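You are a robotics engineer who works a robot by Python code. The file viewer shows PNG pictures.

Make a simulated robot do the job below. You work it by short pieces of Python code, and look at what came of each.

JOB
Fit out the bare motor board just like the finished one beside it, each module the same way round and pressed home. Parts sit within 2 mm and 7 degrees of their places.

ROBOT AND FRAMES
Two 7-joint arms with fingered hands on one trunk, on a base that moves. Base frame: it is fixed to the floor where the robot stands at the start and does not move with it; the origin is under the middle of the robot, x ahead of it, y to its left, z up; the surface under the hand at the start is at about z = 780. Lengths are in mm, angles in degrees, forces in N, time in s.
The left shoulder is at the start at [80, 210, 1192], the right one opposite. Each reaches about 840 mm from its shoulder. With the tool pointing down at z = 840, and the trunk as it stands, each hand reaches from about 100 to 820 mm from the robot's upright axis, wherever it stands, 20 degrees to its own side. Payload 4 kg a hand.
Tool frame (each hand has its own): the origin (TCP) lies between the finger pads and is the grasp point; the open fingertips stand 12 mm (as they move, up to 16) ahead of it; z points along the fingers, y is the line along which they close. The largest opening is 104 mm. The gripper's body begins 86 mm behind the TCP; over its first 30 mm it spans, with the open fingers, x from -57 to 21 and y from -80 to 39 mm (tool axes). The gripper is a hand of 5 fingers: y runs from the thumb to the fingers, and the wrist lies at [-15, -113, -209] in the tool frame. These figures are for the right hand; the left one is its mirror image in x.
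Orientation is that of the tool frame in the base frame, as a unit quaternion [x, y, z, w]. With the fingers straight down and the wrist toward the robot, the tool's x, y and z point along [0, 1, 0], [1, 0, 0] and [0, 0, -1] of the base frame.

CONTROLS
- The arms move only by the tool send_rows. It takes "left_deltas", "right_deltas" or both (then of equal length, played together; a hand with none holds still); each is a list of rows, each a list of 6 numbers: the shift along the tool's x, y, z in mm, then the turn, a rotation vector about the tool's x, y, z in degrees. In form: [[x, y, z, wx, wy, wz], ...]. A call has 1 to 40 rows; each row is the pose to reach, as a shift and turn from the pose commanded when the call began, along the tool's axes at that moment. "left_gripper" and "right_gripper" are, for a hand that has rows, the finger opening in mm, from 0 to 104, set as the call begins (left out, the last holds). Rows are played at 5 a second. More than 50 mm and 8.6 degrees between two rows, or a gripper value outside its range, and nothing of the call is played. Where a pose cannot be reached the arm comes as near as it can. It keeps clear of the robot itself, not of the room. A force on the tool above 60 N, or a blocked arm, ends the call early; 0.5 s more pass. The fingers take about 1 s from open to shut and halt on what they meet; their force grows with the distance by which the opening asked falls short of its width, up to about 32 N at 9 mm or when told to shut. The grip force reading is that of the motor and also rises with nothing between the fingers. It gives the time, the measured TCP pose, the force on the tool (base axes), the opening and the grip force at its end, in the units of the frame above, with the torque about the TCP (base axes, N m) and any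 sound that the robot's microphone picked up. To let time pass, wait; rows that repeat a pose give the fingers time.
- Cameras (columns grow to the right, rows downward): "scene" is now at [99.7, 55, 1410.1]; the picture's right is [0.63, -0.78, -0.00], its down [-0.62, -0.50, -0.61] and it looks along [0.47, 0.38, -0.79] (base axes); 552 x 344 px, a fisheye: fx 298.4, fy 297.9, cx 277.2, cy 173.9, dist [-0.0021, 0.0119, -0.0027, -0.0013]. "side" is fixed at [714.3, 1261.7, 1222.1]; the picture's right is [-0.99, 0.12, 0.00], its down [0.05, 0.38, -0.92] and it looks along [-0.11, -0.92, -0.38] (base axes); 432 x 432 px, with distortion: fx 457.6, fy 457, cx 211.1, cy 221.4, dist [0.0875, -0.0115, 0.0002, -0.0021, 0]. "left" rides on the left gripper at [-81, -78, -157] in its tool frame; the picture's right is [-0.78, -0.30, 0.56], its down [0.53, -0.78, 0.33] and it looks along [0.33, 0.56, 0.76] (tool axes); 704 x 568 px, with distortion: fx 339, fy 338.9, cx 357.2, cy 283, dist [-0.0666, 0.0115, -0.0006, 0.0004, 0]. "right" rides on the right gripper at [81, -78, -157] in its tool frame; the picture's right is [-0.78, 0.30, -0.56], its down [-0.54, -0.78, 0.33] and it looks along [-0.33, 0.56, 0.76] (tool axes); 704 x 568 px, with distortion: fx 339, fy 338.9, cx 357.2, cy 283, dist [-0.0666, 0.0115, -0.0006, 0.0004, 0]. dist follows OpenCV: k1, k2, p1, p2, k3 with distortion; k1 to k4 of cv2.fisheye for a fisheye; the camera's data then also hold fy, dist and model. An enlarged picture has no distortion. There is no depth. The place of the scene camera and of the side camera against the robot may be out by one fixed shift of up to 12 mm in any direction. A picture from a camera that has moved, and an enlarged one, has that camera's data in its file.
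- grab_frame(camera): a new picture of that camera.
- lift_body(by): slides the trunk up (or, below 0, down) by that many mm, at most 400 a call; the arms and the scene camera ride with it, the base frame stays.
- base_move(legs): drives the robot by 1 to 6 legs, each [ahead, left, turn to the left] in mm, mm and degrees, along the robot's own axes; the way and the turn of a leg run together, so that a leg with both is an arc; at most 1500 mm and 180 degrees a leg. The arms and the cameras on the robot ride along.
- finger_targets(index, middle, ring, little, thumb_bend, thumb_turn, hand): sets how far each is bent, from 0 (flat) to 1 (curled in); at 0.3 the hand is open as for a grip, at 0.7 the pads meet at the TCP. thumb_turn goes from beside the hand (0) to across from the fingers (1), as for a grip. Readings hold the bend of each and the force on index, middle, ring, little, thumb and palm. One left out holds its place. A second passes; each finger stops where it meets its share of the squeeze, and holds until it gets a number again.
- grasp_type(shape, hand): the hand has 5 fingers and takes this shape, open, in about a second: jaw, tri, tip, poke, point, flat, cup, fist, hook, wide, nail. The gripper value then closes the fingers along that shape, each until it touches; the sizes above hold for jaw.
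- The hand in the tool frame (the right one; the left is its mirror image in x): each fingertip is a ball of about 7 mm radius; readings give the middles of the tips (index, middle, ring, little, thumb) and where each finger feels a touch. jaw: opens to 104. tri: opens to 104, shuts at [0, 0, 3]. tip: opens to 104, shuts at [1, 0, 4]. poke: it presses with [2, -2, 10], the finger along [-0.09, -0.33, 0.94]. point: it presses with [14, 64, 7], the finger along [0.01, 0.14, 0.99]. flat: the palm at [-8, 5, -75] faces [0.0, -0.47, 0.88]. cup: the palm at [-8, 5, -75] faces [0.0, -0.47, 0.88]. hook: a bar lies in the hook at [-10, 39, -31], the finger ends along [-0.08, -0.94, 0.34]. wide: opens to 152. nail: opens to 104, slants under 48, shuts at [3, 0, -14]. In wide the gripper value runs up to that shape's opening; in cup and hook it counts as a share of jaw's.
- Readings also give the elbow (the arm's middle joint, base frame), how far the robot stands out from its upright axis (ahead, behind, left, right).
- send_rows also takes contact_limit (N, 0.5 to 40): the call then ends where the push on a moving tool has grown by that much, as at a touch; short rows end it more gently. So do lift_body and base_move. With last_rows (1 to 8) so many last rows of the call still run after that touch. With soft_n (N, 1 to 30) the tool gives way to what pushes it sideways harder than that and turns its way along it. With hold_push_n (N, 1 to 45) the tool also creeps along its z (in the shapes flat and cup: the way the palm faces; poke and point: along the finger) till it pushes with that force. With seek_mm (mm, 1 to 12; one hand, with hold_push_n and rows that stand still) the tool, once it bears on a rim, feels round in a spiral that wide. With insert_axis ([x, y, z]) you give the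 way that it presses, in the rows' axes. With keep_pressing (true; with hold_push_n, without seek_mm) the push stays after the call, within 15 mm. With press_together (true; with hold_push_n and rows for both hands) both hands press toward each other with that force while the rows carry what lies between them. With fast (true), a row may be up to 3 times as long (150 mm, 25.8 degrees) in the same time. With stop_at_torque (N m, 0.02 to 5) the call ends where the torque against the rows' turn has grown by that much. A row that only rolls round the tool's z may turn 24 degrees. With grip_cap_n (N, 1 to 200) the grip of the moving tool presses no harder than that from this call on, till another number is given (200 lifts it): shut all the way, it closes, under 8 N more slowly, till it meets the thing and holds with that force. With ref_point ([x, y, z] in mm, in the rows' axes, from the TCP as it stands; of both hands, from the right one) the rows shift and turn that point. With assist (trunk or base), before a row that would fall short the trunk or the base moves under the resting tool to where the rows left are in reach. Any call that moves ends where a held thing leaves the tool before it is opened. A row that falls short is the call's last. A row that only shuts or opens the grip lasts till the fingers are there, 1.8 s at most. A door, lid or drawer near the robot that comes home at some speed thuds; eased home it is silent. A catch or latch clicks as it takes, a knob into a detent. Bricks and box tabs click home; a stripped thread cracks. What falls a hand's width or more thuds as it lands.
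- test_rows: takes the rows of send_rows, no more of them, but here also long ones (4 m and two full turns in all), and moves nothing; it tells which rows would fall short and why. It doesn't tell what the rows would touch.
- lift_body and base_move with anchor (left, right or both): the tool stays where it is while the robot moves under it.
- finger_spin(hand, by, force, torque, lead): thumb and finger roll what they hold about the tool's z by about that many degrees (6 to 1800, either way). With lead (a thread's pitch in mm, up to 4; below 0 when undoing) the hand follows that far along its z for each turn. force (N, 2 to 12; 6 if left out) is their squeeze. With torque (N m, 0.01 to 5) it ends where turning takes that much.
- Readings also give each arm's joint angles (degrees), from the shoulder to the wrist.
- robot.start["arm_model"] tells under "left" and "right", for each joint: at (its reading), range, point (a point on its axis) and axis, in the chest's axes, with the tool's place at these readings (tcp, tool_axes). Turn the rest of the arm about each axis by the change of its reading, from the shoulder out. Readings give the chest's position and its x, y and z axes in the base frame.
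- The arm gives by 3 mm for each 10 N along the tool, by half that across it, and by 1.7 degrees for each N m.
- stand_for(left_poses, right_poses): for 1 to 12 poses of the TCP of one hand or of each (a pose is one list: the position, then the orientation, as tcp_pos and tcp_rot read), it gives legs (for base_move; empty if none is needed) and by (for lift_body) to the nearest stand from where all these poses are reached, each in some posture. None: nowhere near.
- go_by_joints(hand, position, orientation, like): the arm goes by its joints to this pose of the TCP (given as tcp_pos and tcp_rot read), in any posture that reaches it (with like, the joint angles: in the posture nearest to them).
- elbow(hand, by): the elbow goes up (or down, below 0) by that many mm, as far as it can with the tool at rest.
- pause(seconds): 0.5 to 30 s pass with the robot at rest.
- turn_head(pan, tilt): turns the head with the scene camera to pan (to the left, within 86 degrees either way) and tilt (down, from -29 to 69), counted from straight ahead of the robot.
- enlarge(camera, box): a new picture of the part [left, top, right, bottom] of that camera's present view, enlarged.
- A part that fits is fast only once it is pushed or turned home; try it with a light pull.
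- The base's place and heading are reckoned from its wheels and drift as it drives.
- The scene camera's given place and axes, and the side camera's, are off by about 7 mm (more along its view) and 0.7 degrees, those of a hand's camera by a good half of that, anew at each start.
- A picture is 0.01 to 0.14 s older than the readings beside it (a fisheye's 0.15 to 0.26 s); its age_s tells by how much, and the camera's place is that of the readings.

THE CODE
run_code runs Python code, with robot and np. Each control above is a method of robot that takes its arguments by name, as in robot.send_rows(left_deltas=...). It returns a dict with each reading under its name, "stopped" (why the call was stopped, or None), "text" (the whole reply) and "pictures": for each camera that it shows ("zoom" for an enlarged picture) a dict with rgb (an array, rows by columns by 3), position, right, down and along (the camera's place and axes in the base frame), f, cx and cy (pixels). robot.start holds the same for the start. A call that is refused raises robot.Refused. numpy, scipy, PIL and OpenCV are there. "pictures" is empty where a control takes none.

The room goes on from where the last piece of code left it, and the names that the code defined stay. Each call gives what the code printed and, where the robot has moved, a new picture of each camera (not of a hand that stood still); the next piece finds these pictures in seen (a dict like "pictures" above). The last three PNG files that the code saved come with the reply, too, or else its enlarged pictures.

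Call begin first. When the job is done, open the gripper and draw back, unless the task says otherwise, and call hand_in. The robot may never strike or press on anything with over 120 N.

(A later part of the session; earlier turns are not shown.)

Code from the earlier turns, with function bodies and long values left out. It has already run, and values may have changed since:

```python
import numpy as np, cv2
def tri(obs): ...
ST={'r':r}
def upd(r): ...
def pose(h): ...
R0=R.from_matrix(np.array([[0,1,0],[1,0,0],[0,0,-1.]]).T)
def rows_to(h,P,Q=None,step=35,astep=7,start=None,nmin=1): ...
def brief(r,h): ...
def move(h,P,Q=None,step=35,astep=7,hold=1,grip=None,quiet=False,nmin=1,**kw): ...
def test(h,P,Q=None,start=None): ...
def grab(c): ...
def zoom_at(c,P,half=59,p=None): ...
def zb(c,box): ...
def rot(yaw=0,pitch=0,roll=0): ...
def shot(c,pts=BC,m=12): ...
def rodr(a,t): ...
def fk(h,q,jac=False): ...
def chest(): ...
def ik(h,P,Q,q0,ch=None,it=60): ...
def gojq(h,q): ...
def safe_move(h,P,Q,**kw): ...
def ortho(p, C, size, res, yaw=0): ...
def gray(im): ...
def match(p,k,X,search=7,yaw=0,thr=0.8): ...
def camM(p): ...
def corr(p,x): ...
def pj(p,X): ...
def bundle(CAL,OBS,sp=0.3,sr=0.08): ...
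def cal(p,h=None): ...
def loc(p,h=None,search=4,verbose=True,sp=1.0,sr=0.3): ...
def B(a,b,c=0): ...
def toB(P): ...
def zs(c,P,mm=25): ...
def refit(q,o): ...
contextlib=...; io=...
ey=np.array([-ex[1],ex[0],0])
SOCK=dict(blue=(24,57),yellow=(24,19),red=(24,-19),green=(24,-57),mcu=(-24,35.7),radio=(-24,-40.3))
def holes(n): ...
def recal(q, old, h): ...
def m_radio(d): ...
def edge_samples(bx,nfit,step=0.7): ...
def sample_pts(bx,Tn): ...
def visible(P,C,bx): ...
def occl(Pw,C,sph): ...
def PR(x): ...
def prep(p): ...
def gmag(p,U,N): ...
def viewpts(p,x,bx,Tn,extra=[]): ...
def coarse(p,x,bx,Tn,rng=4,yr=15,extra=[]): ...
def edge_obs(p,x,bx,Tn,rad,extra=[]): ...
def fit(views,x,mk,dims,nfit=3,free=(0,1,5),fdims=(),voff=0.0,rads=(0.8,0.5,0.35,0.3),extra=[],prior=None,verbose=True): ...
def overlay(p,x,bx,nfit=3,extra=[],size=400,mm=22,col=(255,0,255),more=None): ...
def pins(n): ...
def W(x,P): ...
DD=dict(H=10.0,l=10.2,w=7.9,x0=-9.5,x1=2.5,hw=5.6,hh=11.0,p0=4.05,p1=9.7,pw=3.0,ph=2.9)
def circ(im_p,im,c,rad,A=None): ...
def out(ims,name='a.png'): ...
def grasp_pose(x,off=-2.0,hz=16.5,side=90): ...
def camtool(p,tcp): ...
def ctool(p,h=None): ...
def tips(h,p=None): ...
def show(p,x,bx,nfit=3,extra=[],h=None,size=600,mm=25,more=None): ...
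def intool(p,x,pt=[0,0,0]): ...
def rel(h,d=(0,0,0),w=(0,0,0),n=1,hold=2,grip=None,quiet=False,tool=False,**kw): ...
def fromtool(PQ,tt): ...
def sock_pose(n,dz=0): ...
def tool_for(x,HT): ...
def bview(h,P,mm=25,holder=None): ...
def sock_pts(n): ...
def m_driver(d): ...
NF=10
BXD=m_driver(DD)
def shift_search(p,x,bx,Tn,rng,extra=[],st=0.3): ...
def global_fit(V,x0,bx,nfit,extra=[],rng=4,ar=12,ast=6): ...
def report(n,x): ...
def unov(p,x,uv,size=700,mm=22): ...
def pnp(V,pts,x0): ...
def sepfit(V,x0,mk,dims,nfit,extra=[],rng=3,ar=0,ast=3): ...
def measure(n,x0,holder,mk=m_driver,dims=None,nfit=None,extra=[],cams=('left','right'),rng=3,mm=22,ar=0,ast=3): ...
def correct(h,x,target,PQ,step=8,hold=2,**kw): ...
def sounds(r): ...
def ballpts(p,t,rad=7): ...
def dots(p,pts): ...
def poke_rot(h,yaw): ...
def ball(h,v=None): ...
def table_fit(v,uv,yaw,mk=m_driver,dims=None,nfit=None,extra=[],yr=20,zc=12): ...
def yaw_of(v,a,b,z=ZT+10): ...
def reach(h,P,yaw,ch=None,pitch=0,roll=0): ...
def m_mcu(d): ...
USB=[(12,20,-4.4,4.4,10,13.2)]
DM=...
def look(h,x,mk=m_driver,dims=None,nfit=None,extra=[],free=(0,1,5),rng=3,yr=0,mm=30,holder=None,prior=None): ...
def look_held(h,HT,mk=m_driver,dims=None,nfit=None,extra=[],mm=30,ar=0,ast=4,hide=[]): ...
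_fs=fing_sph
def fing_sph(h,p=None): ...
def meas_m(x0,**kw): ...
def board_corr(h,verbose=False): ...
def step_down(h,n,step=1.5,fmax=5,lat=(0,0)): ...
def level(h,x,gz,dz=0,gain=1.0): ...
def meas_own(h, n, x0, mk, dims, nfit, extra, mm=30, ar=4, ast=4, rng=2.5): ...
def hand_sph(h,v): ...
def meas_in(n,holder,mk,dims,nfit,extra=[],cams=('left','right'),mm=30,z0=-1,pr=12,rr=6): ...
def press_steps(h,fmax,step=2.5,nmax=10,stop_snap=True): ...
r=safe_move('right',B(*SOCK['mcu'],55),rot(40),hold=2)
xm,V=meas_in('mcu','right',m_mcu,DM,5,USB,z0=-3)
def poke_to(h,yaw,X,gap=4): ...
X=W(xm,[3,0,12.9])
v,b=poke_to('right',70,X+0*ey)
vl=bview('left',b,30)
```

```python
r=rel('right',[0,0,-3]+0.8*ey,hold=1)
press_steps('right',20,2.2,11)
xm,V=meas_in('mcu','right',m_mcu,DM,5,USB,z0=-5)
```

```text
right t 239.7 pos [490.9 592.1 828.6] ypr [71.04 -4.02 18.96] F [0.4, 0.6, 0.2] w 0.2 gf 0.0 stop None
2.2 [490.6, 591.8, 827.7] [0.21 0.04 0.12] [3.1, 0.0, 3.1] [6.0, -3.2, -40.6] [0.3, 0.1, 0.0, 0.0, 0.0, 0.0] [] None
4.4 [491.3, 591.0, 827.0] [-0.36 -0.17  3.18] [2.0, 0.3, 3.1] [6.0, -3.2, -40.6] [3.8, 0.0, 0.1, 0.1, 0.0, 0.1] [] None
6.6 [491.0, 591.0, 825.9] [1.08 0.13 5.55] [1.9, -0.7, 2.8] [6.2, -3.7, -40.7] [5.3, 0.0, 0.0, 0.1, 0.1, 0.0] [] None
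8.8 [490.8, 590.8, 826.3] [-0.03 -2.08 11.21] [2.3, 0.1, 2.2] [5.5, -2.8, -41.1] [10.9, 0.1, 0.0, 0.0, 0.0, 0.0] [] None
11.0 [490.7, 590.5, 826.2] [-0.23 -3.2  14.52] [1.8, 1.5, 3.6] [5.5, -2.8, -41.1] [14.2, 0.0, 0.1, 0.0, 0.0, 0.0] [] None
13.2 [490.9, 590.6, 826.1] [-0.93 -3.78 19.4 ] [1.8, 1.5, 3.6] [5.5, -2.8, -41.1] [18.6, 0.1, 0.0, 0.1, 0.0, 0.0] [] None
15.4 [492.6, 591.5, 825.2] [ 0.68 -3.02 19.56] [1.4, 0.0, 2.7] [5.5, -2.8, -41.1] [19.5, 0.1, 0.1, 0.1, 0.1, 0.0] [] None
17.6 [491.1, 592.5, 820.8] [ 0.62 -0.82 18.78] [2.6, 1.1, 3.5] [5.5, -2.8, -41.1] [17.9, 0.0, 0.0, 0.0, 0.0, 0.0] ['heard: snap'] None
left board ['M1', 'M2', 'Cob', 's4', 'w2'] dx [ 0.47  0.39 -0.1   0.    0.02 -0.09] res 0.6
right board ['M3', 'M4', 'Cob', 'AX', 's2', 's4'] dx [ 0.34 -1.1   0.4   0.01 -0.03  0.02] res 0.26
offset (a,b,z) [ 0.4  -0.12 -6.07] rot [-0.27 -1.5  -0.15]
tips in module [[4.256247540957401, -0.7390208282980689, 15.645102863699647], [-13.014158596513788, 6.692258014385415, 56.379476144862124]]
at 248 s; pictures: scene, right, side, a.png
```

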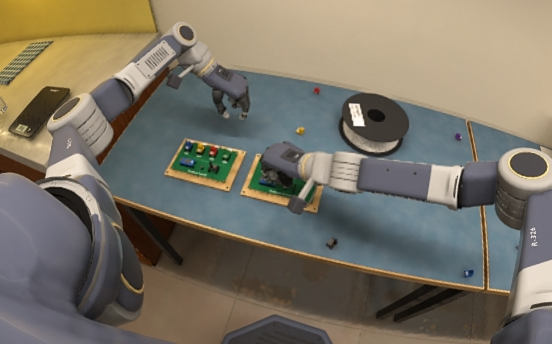

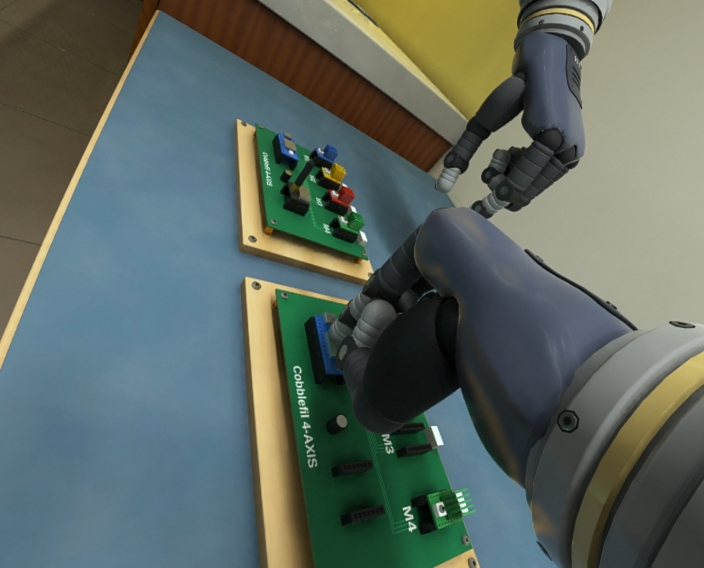

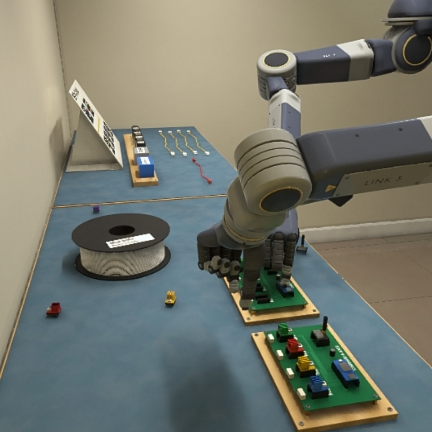

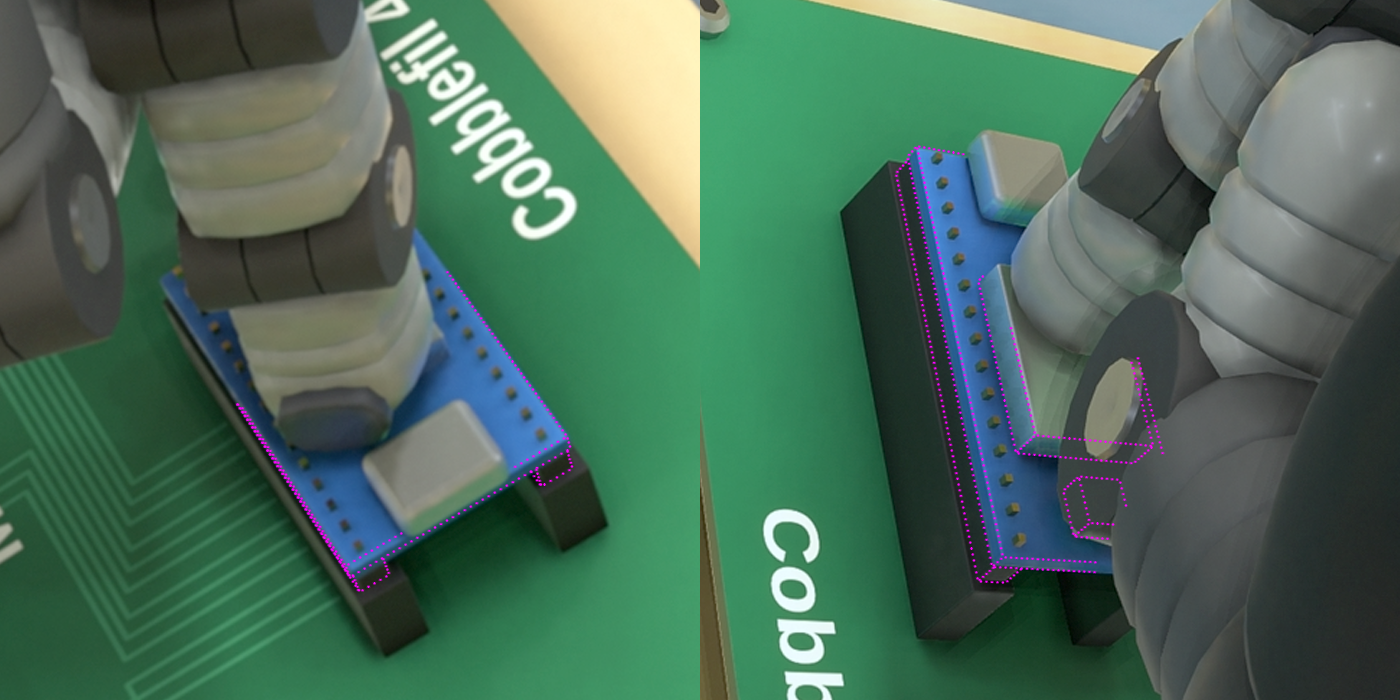

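```python
r=rel('right',[0,0,16],n=5,hold=0); print(sounds(r))
r=rel('right',[0,0,25],n=2,hold=0)
r=safe_move('right',B(*SOCK['mcu'],60)+[0,-20,0],rot(40),hold=2)
xm,V=meas_in('mcu',None,m_mcu,DM,5,USB,z0=-6,pr=4,rr=2)
r=safe_move('right',[500,330,900],rot(20),hold=0)
r=upd(robot.grasp_type(shape='tip',hand='right'))
r=safe_move('right',[440,30,870],rot(0),hold=2,grip=26); print(r['right_joint angles'])
B1=zs('right',[424,55,790],25); out([B1['rgb']],'b.png')
```

```text
right t 249.4 pos [492.3 592.  826.6] ypr [71.03 -3.93 19.09] F [-0.2, -0.5, -0.1] w 0.2 gf 0.2 stop None
[]
right t 250.3 pos [492.3 590.3 852.3] ypr [71.03 -3.93 19.09] F [0.8, -0.1, 0.3] w 0.2 gf 0.1 stop None
right t 252.7 pos [487.5 572.5 870.4] ypr [39.84  0.1   0.05] F [-0.6, -0.3, -0.2] w 0.2 gf 0.0 stop None
left board ['M1', 'M2', 'M3', 'M4', 'Cob', 'AX', 's4', 'w2'] dx [ 0.06  0.04 -0.53  0.07  0.05 -0.13] res 0.43
right board ['M1', 'Cob', 'AX', 's1', 's3', 's4', 'w3'] dx [-0.4  -1.03 -0.83  0.09 -0.04 -0.01] res 0.18
offset (a,b,z) [-0.05 -0.11 -6.58] rot [-0.11  0.54 -0.17]
right t 254.7 pos [500.5 330.  898.3] ypr [20.04  0.09  0.07] F [0.0, 0.0, 0.2] w 0.2 gf 0.1 stop None
right t 258.4 pos [439.9  32.1 869.2] ypr [ 0.32 -0.24  0.24] F [1.3, -0.7, -0.3] w 25.6 gf 0.0 stop None
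[85.7, 103.6, -126.2, 114.0, 47.3, -21.9, 59.2]
at 258 s; pictures: scene, right, side, a.png, b.png
```

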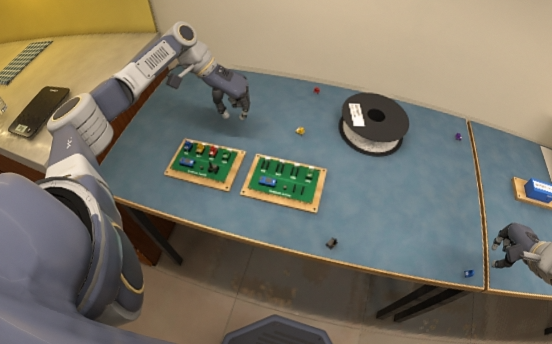

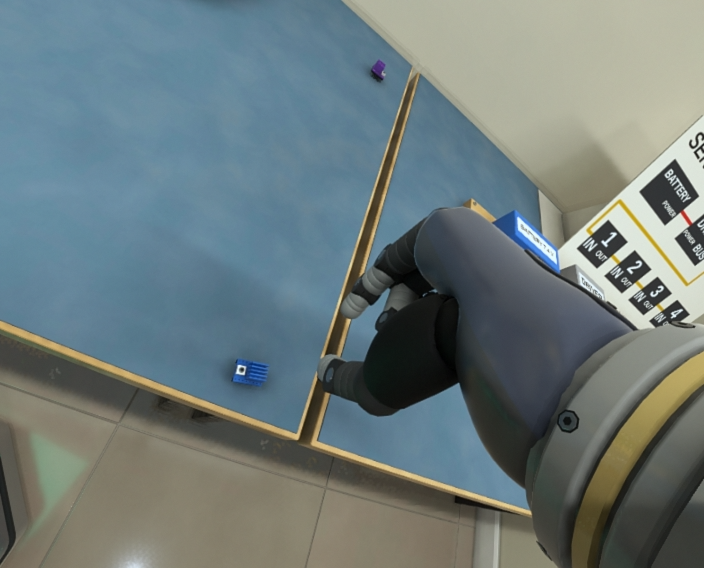

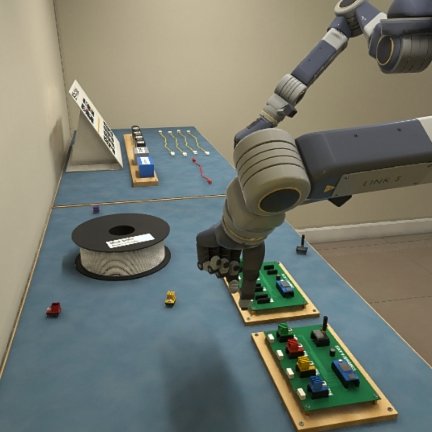

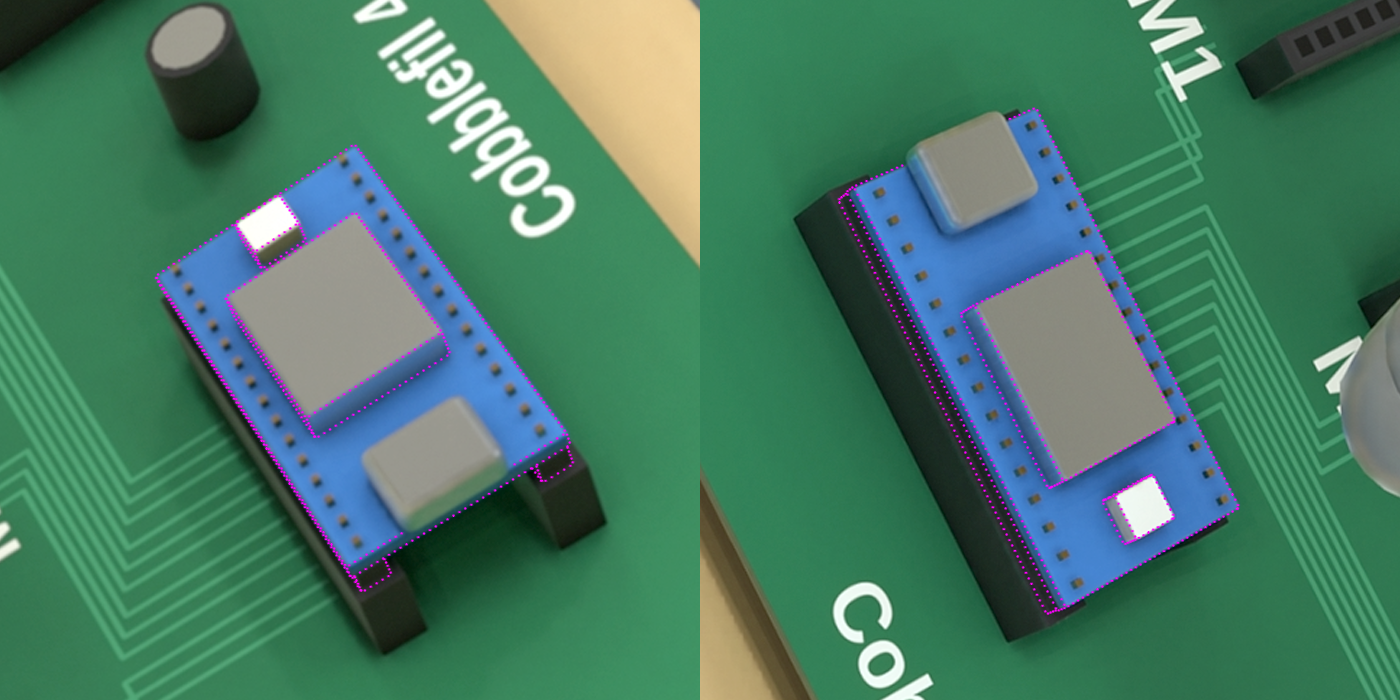

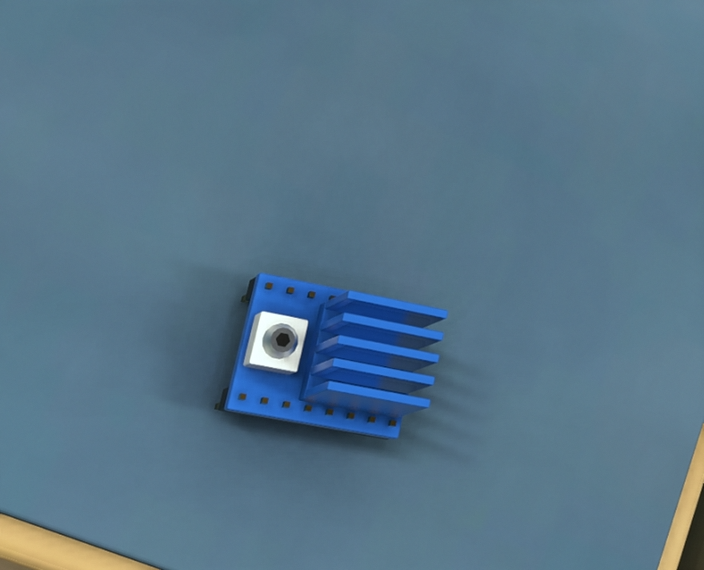

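```python
print(ST['r']['right_elbow'])
ZT=779.0
xb=table_fit(B1,(325,355),yaw_of(B1,(397,434),(226,409)))
r=upd(robot.elbow(hand='right',by=-130)); print(r['right_elbow'],r['right_joint angles'])
def approach(h,x,side,off=-1.0,hz=16.3,mk=m_driver,dims=None,nfit=None,extra=[],opening=26,mm=30):
    dims=dims or DD; nfit=nfit or NF
    Pg,Qg=grasp_pose(x,off,hz,side)
    r=safe_move(h,Pg+[0,0,45],Qg,hold=0,grip=opening,step=25)
    if r is None: raise Exception('no reach')
    r=move(h,Pg+[0,0,22],Qg,hold=2,step=12); print(r[h+'_joint angles'])
    for gap in (10,):
        v,x=look(h,x,mk,dims,nfit,extra,rng=4,mm=mm,free=(0,1,2,5))
        d,Rm=intool(v,x,[off,0,hz]); d=d-[0,-0.3,3.6]; dy=((ctool(v)[1]*R0.inv()).as_euler('zyx',degrees=True)[0]-(x[5]+side)+180)%360-180; print('d',d,'dyaw',dy)
        r=rel(h,d-[0,0,gap],[0,0,dy],tool=True,n=2)
    v,x=look(h,x,mk,dims,nfit,extra,rng=3,mm=mm,free=(0,1,2,5))
    d=intool(v,x,[off,0,hz])[0]-[0,-0.3,3.6]; print('d',d)
    out([show(v,x,mk(dims),nfit,extra,h=h,mm=mm,size=700)])
    return v,x,d
v,xb,d=approach('right',xb,-90)
```

```text
[118.2, -104.4, 1263.4]
fit [415.01  53.99 779.     0.     0.   105.6 ] n [697] medres 0.036000000000000004
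[52.1, -101.8, 1126.7] [98.1, 78.5, -107.5, 114.0, 55.3, -44.9, 28.4]
right t 261.5 pos [417.6  51.9 843.6] ypr [15.85 -0.11 -0.23] F [-0.6, 0.1, -0.4] w 25.6 gf 0.0 stop None
right t 262.4 pos [414.7  52.6 821.7] ypr [15.27  0.18  0.14] F [0.4, -0.5, -0.6] w 25.6 gf 0.0 stop None
[100.1, 78.0, -117.7, 111.1, 64.4, -32.6, 5.3]
fit [418.24  54.4  777.87   0.     0.   105.65] n [653] medres 0.0288
d [-1.23  4.69 23.82] dyaw -0.24999284251310883
right t 263.3 pos [418.6  52.6 808.1] ypr [15.85  0.18  0.14] F [-0.3, -0.2, -0.5] w 25.6 gf 0.0 stop None
fit [417.08  54.19 778.38   0.     0.   105.62] n [639] medres 0.0288
d [0.41 0.1  9.53]
at 263 s; pictures: scene, right, side, a.png
```

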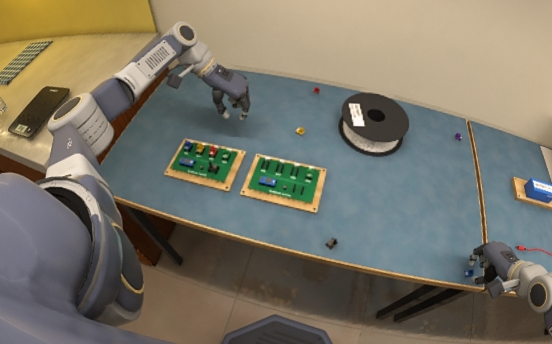

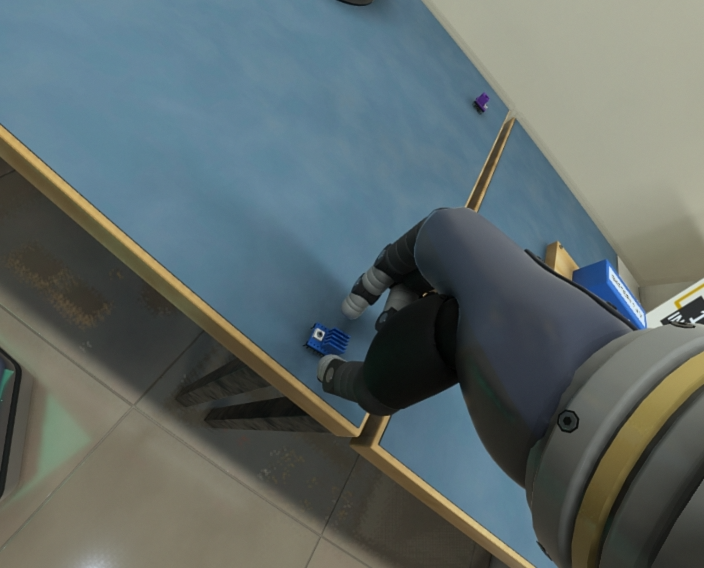

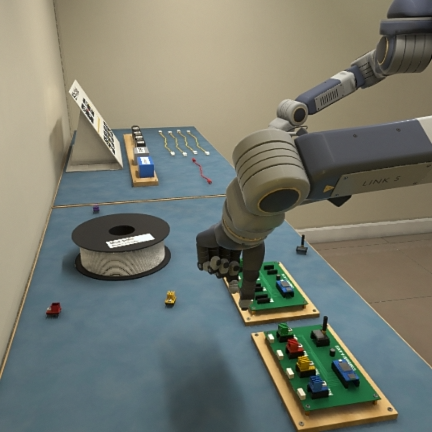

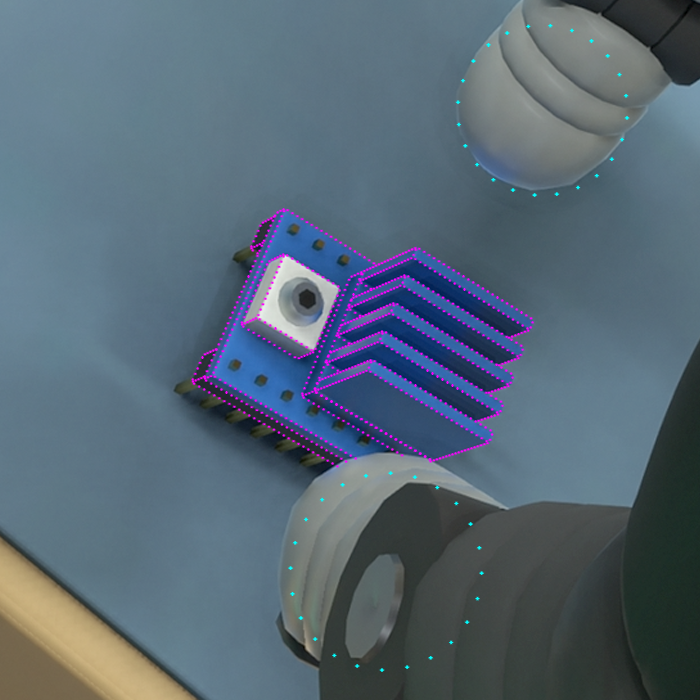

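```python
def finish_grasp(h,x,d,off=-1.0,hz=16.3,mk=m_driver,dims=None,nfit=None,extra=[],cap=7,mm=28):
    dims=dims or DD; nfit=nfit or NF
    r=rel(h,d,tool=True,n=4,hold=3,contact_limit=3)
    for it in range(3):
        v,x=look(h,x,mk,dims,nfit,extra,rng=3,mm=mm,free=(0,1,2,5)); d=intool(v,x,[off,0,hz])[0]-[0,-0.3,3.6]; print('d',d)
        if np.abs(d).max()<0.8: break
        r=rel(h,d*0.8,tool=True,hold=3)
    r=rel(h,hold=4,grip=0,grip_cap_n=cap); print(r[h+'_finger forces'],r[h+'_fingertips'],r.get(h+'_touch'),r[h+'_mean force'])
    HT=intool(v,x)
    v,x,HT=look_held(h,HT,mk,dims,nfit,extra,mm=mm)
    t,M=PR(x); print('tips in module',(tips(h,v)[[0,4]]-t)@M)
    out([show(v,x,mk(dims),nfit,extra,h=h,mm=mm,size=700)]); return HT
HT=finish_grasp('right',xb,d)
```

```text
right t 264.9 pos [419.3  52.3 800.1] ypr [15.85  0.18  0.14] F [0.2, 0.6, -0.4] w 25.6 gf 0.1 stop None
fit [417.08  54.6  778.26   0.     0.   105.68] n [669] medres 0.0296
d [1.   0.12 0.57]
right t 265.8 pos [417.9  52.5 798.6] ypr [15.85  0.18  0.14] F [0.3, 0.2, -0.6] w 25.6 gf 0.0 stop None
fit [417.11  54.51 778.25   0.     0.   105.7 ] n [671] medres 0.027999999999999997
d [0.32 0.38 0.08]
right t 268.1 pos [417.9  52.5 798.6] ypr [15.85  0.18  0.14] F [0.7, 0.4, 0.1] w 9.6 gf 6.6 stop None
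[6.0, 0.0, 0.0, 0.1, 5.9, 0.0] [[1.1, 10.3, 3.8], [-9.0, -3.7, -57.6], [-24.5, -5.9, -63.6], [-36.3, -6.9, -69.4], [-0.2, -11.2, 1.3]] [[1.5, 4.4, 3.8], None, None, None, [-0.1, -5.9, 3.5]] [0.15, -0.14, 0.07]
fit [419.46  53.99 773.8   -1.2   -0.59 108.71] n [356] medres 0.0848
in tool [ 0.09  2.26 24.43] turned [-1.17  0.62 -3.01]
tips in module [[ 0.73 -8.58 20.43]
 [ 0.49 12.9  23.45]]
at 268 s; pictures: scene, right, side, a.png
```

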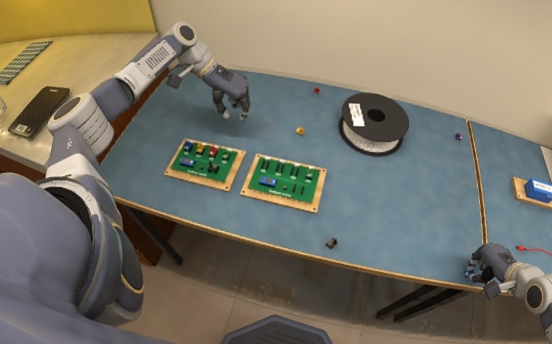

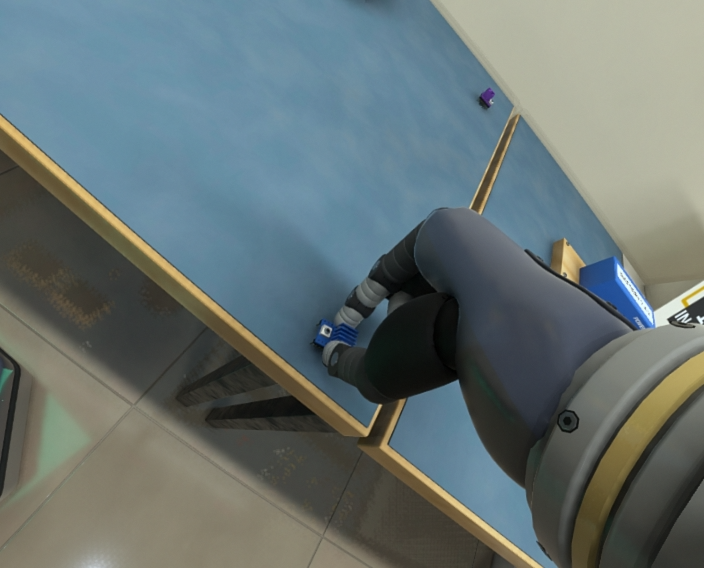

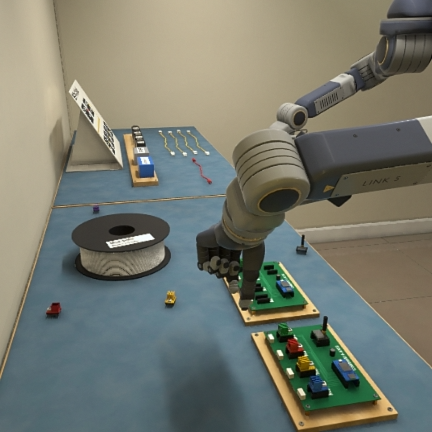

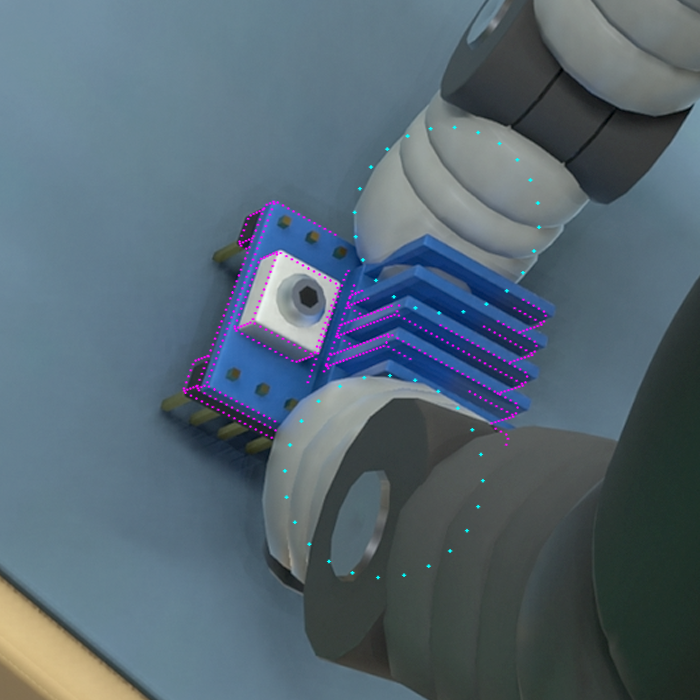

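```python
def look_held(h,HT,mk=m_driver,dims=None,nfit=None,extra=[],mm=28,ar=4,ast=4,zt=None):
    dims=dims or DD; bx=mk(dims); nfit=nfit or NF
    v=zs(h,W(fromtool(pose(h),HT),[0,0,10]),mm); v['sph']=_fs(h,v); x=fromtool(ctool(v),HT); z0=x[2]
    x,s=global_fit([v],x,bx,nfit,extra,rng=2,ar=ar,ast=ast)
    o=v['position']; x[:3]=o+(x[:3]-o)*(z0-o[2])/(x[2]-o[2])
    x1,_,_=fit([v],x,mk,dims,nfit=nfit,extra=extra,free=(0,1,3,4,5),rads=(0.6,0.4,0.3,0.3))
    H2=intool(v,x1); print('in tool',H2[0],'turned',(H2[1]*HT[1].inv()).as_rotvec(degrees=True))
    return v,x1,H2
HT=(np.array([1.3,0,19.9]),HT[1])
r=rel('right',[0,0,24],n=4,hold=1)
r=rel('right',[0,0,50],n=2,hold=1); print(r['right_finger forces'])
v,x1,HT=look_held('right',HT)
out([show(v,x1,BXD,NF,h='right',mm=24,size=700)],'b.png')
P,Q=tool_for(sock_pose('blue',20),HT); print(P,(Q*R0.inv()).as_euler('zyx',degrees=True))
r=safe_move('left',[440,790,900],rot(-60))
r=safe_move('right',[480,250,890],rot(35),step=25,astep=5,hold=0)
r=safe_move('right',[520,480,890],rot(70),step=25,astep=5,hold=0)
r=safe_move('right',P+[0,0,30],Q,step=20,astep=5,hold=0)
print(r['right_joint angles'])
```

```text
right t 269.3 pos [416.8  54.  821.3] ypr [15.85  0.25  0.05] F [0.5, -0.3, -0.4] w 9.7 gf 6.9 stop None
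right t 270.2 pos [416.   52.3 872.1] ypr [15.85  0.18  0.14] F [0.5, 0.4, -0.4] w 9.7 gf 6.9 stop None
[6.2, 0.0, 0.1, 0.0, 6.2, 0.0]
fit [416.12  55.66 851.06   2.82  -1.15 107.51] n [400] medres 0.0344
in tool [ 2.06 -0.35 19.91] turned [3.87 0.43 1.11]
[536.51 616.05 848.93] [93.09 -0.68  2.54]
left t 272.4 pos [438.9 787.5 902. ] ypr [-59.98   0.17   0.19] F [0.3, 0.4, -0.5] w 24.5 gf 0.0 stop None
right t 275.2 pos [482.5 251.5 890. ] ypr [34.56 -0.05  0.1 ] F [0.1, 0.7, -1.1] w 9.7 gf 6.7 stop None
right t 277.7 pos [517.4 480.6 889.1] ypr [70.66 -0.28 -0.4 ] F [0.3, 0.3, -0.3] w 9.7 gf 7.1 stop None
right t 279.7 pos [537.1 613.5 879.5] ypr [92.53 -0.39  2.99] F [0.3, -0.2, -0.1] w 9.7 gf 6.8 stop None
[-12.3, 75.1, -80.5, 42.5, 101.2, -54.9, -48.2]
at 280 s; pictures: scene, right, left, side, b.png
```

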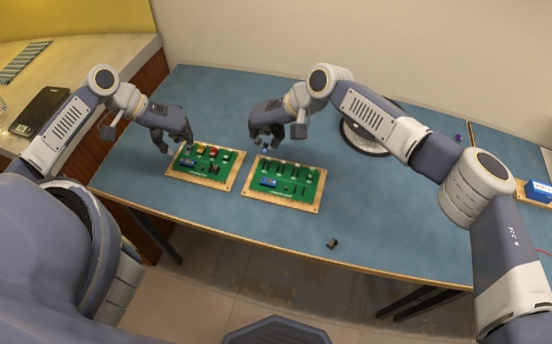

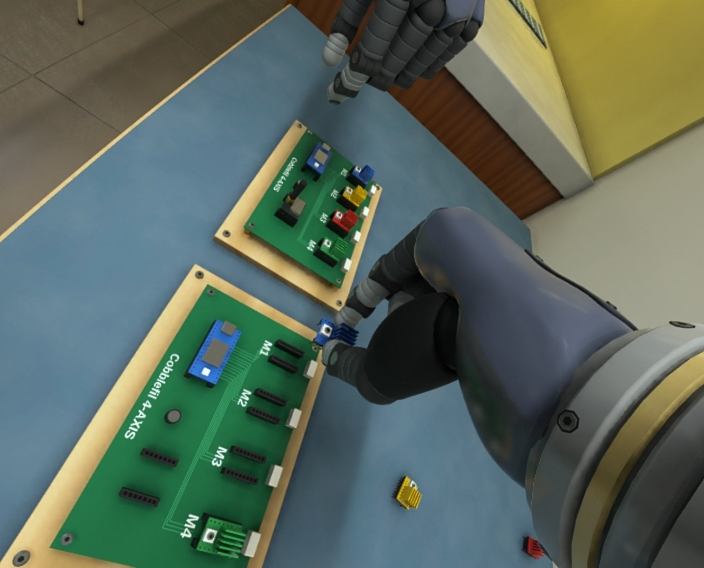

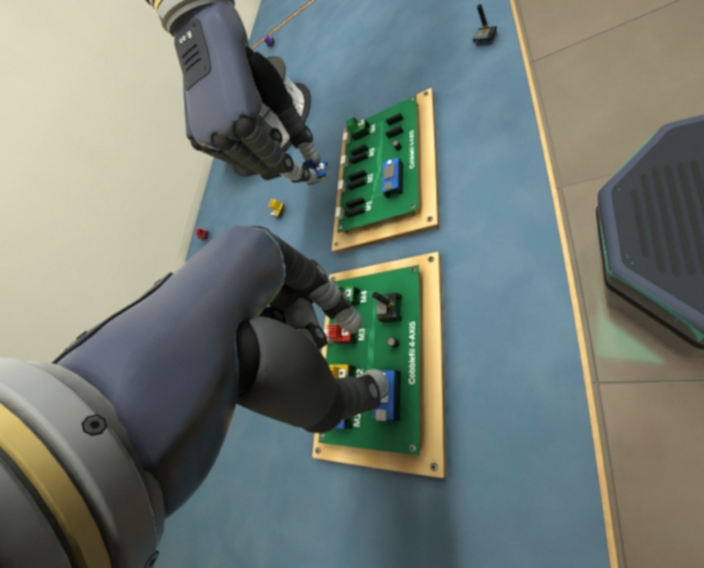

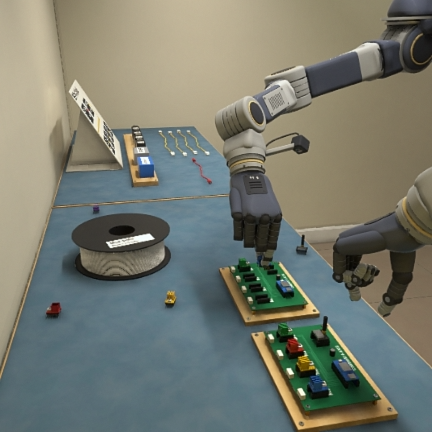

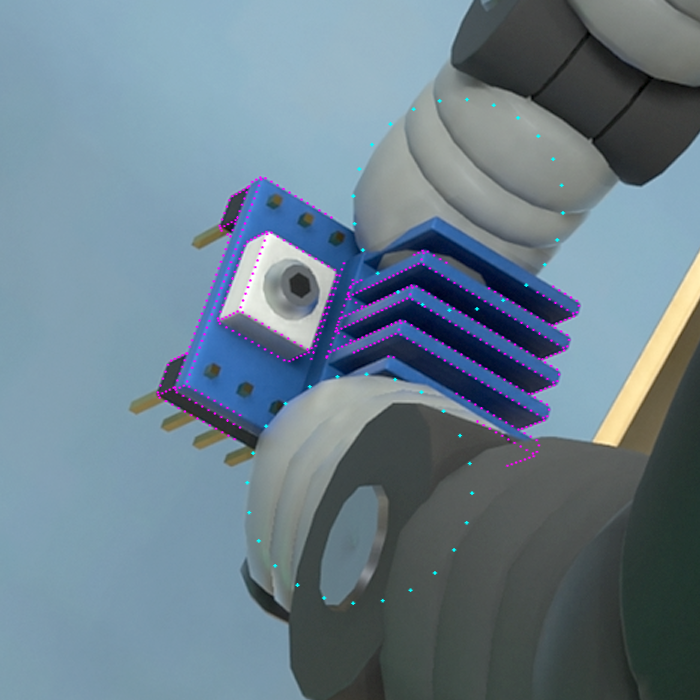

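```python
r=safe_move('left',[410,750,890],rot(-35))
P,Q=tool_for(sock_pose('blue',14),HT)
r=safe_move('right',P,Q,step=10,hold=3)
_fs2=fing_sph
fing_sph=_fs
v,x1,HT=look_held('right',HT)
xm,V=measure('blue',x1,'right',rng=4)
HT=intool(V[1],xm); print(HT[0]); t,M=PR(xm); print('tips in module',(tips('right',V[1])[[0,4]]-t)@M)
```

```text
left t 281.7 pos [413.3 753.1 890. ] ypr [-35.08   0.2   -0.11] F [-0.4, -0.2, -0.3] w 24.5 gf 0.0 stop None
right t 284.0 pos [538.  617.3 844.7] ypr [93.12 -0.85  2.55] F [-0.4, 0.7, -0.2] w 9.7 gf 6.9 stop None
fit [ 536.57  617.14  824.35    0.42    0.04 -175.41] n [393] medres 0.032799999999999996
in tool [ 1.93 -0.44 19.9 ] turned [0.4  0.16 0.19]
left board ['M1', 'M2', 'M3', 'M4', 'Cob', 'AX', 's1', 's3', 's4', 'w3'] dx [ 0.09  0.4   0.37 -0.04  0.1   0.01] res 0.28
right board ['M1', 'M2', 'M3', 'M4', 'Cob', 'AX', 's4'] dx [ 0.14 -0.93  0.47  0.03  0.05  0.05] res 0.15
tri err [0. 0.] rot spread [ 0.22 -0.07 -0.13]
offset (a,b,z) [ 0.83  0.68 17.52] rot [-0.13 -0.21 -0.31]
[ 2.82 -1.39 17.84]
tips in module [[ -1.76 -10.98  14.6 ]
 [ -1.15  10.55  14.99]]
at 284 s; pictures: scene, right, left, side, a.png
```

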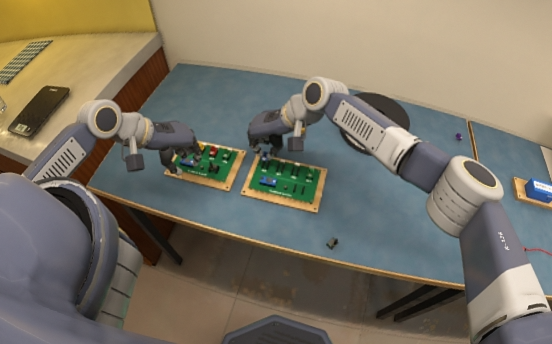

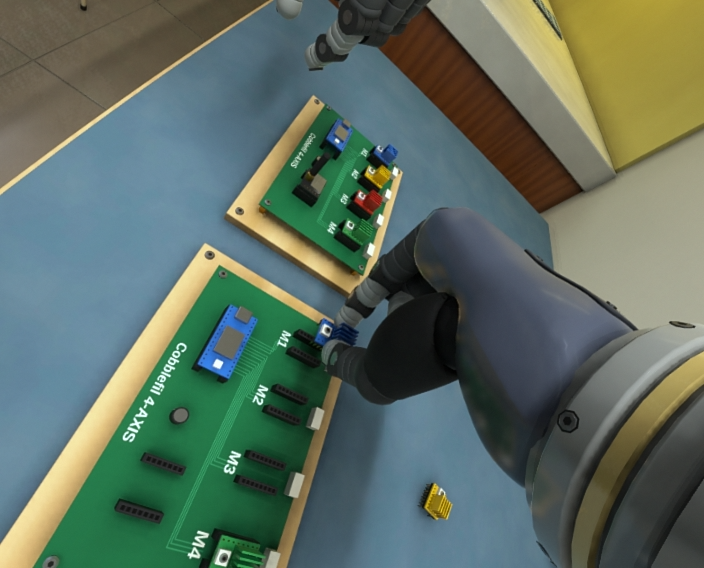

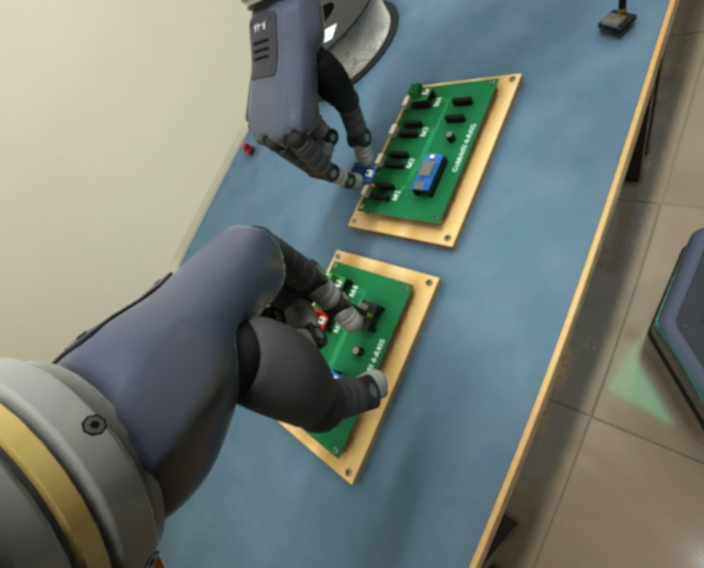

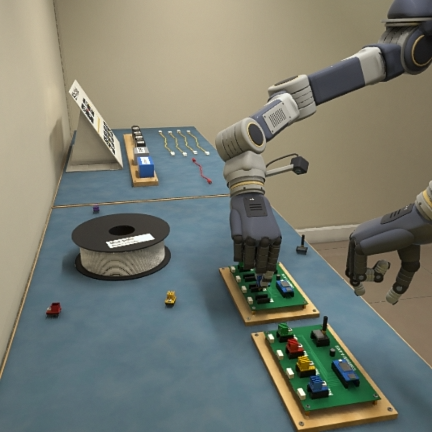

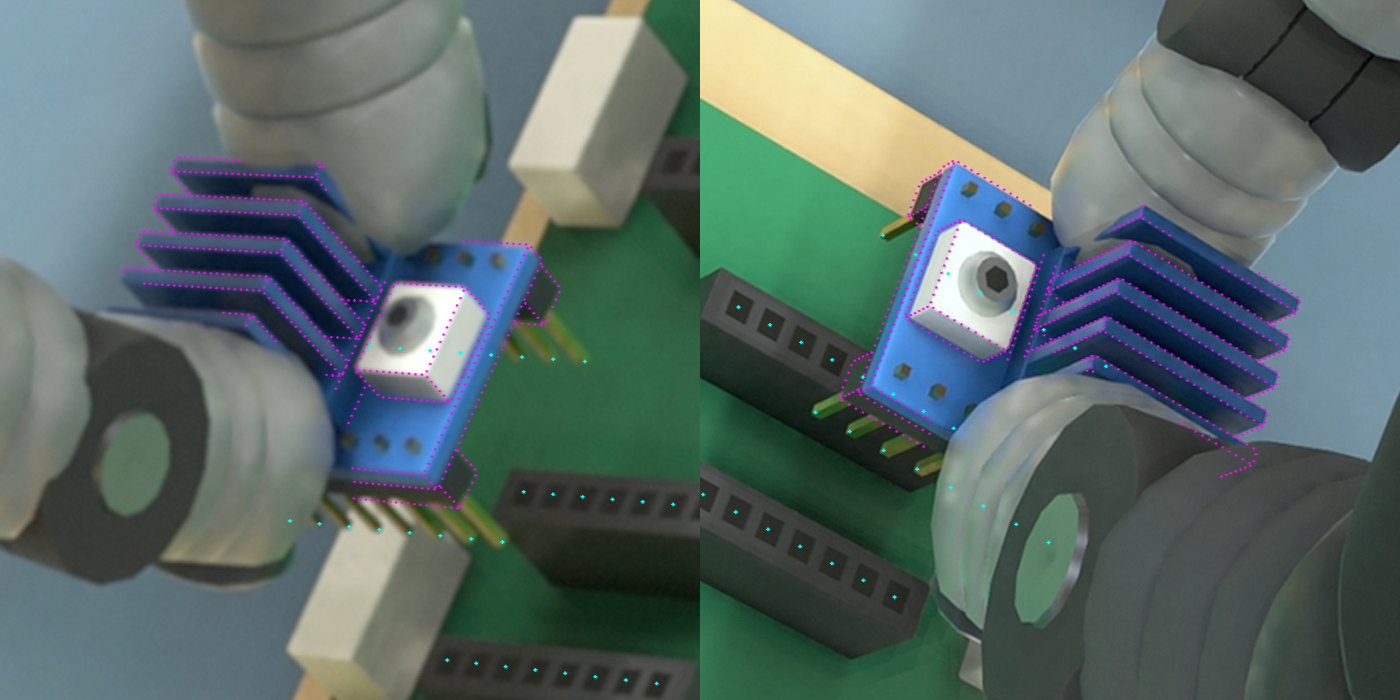

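```python
def servo(n,h,xm,V,heights,**kw):
    ih=0 if h=='left' else 1
    for z in heights:
        r=correct(h,xm,sock_pose(n,z),ctool(V[ih]),step=4,hold=3)
        xm,V=measure(n,sock_pose(n,z),h,rng=2.5,**kw)
    return xm,V
xm,V=servo('blue','right',xm,V,(5,2))
```

```text
right t 285.5 pos [536.4 617.  833. ] ypr [93.46 -0.73  2.43] F [0.2, -0.6, -0.5] w 9.1 gf 6.8 stop None
left board ['M1', 'M2', 'M3', 'M4', 'Cob', 'AX', 's1', 's3', 'w3'] dx [ 0.13  0.4   0.36 -0.05  0.1   0.01] res 0.43
right board ['M1', 'M2', 'M3', 'M4', 'Cob', 'AX', 's4'] dx [-0.3  -0.57  1.59  0.03  0.12  0.05] res 0.21
tri err [0.07 0.07] rot spread [-0.13 -0.2  -0.05]
offset (a,b,z) [-1.88  0.15  6.  ] rot [ 1.   -0.12 -1.97]
right t 286.6 pos [538.3 617.  829.3] ypr [95.39 -0.51  1.4 ] F [-0.7, -0.8, -0.3] w 9.1 gf 6.6 stop None
left board ['M1', 'M2', 'M3', 'M4', 'Cob', 'AX', 's1', 's3', 'w3'] dx [ 0.2   0.3   0.32 -0.05  0.09  0.01] res 0.31
right board ['M1', 'M2', 'M3', 'M4', 'Cob', 'AX', 's3', 's4'] dx [ 0.12 -0.83  0.51 -0.01  0.03  0.04] res 0.62
tri err [0.04 0.04] rot spread [-0.08 -0.32  0.04]
offset (a,b,z) [ 0.26 -0.29  1.49] rot [-0.07  0.03 -0.2 ]
at 287 s; pictures: scene, right, side, a.png
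```

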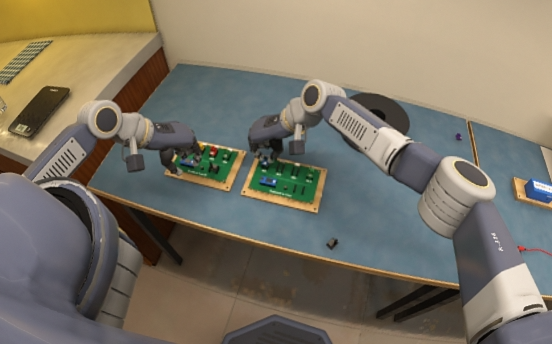

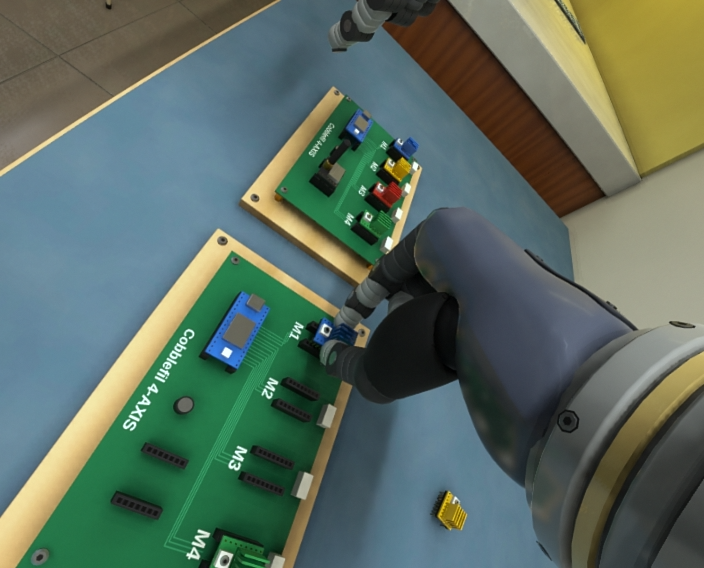

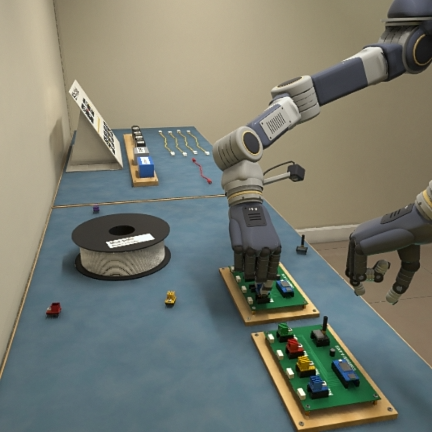

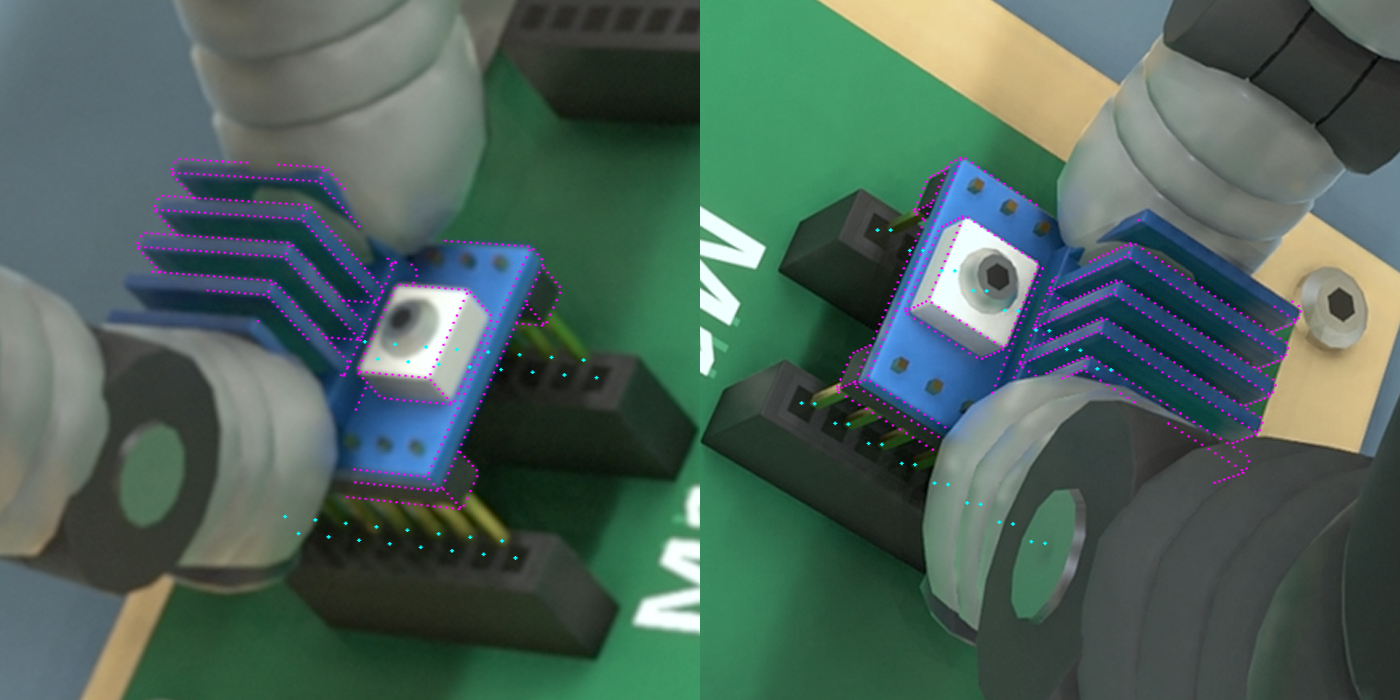

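```python
def insert_loop(n,h,xm,gz,nmax=6,fmax=8,dmax=2.6,step=1.8,**kw):
    sp=sock_pose(n)
    for i in range(nmax):
        top=W(xm,[0,0,gz])-sp[:3]; lat=-np.r_[top[:2],0]*0.8; lat*=min(1,1.5/max(np.linalg.norm(lat),1e-6))
        r=rel(h,lat+[0,0,-step],n=2,hold=3,quiet=True); f=np.array(r[h+'_mean force']); print('lat',lat[:2],'F',f,sounds(r),r['stopped'])
        x0=xm.copy(); x0[2]-=0.6
        with contextlib.redirect_stdout(io.StringIO()): xm,V=measure(n,x0,h,rng=2,ar=3,ast=3,**kw)
        d,w=report(n,xm)
        if f[2]>fmax or -d[2]>dmax or np.abs(w).max()>9 or np.hypot(d[0],d[1])>1.3: break
    ih=0 if h=='left' else 1; t,M=PR(xm); print('tips in module',(tips(h,V[ih])[[0,4]]-t)@M)
    return xm,V,f
xm,V,f=insert_loop('blue','right',xm,15,nmax=7)
```

```text
lat [-0.23  0.2 ] F [0.11 0.44 1.3 ] [] None
offset (a,b,z) [ 0.69 -0.05  0.38] rot [-0.09 -1.31  2.13]
lat [-0.28 -0.02] F [0.75 0.28 2.76] [] None
offset (a,b,z) [ 0.37 -0.01 -0.85] rot [-0.97 -0.16  2.49]
lat [-0.26 -0.22] F [ 0.85 -0.17  4.46] [] None
offset (a,b,z) [ 0.35  0.02 -1.03] rot [-0.6  -1.53  2.58]
lat [ 0.04 -0.15] F [0.7  0.54 5.1 ] [] None
offset (a,b,z) [ 0.32 -0.   -1.27] rot [-0.41 -1.7   2.23]
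lat [ 0.1 -0.1] F [0.79 0.56 7.23] [] None
offset (a,b,z) [ 0.19  0.01 -1.63] rot [-0.86 -0.74  1.86]
lat [ 0.01 -0.2 ] F [0.79 0.99 8.76] [] None
offset (a,b,z) [ 0.2   0.02 -2.79] rot [-1.2   0.61  1.35]
tips in module [[ -1.68 -10.36  13.35]
 [ -1.31  10.79  13.79]]
at 293 s; pictures: scene, right, side, a.png
```

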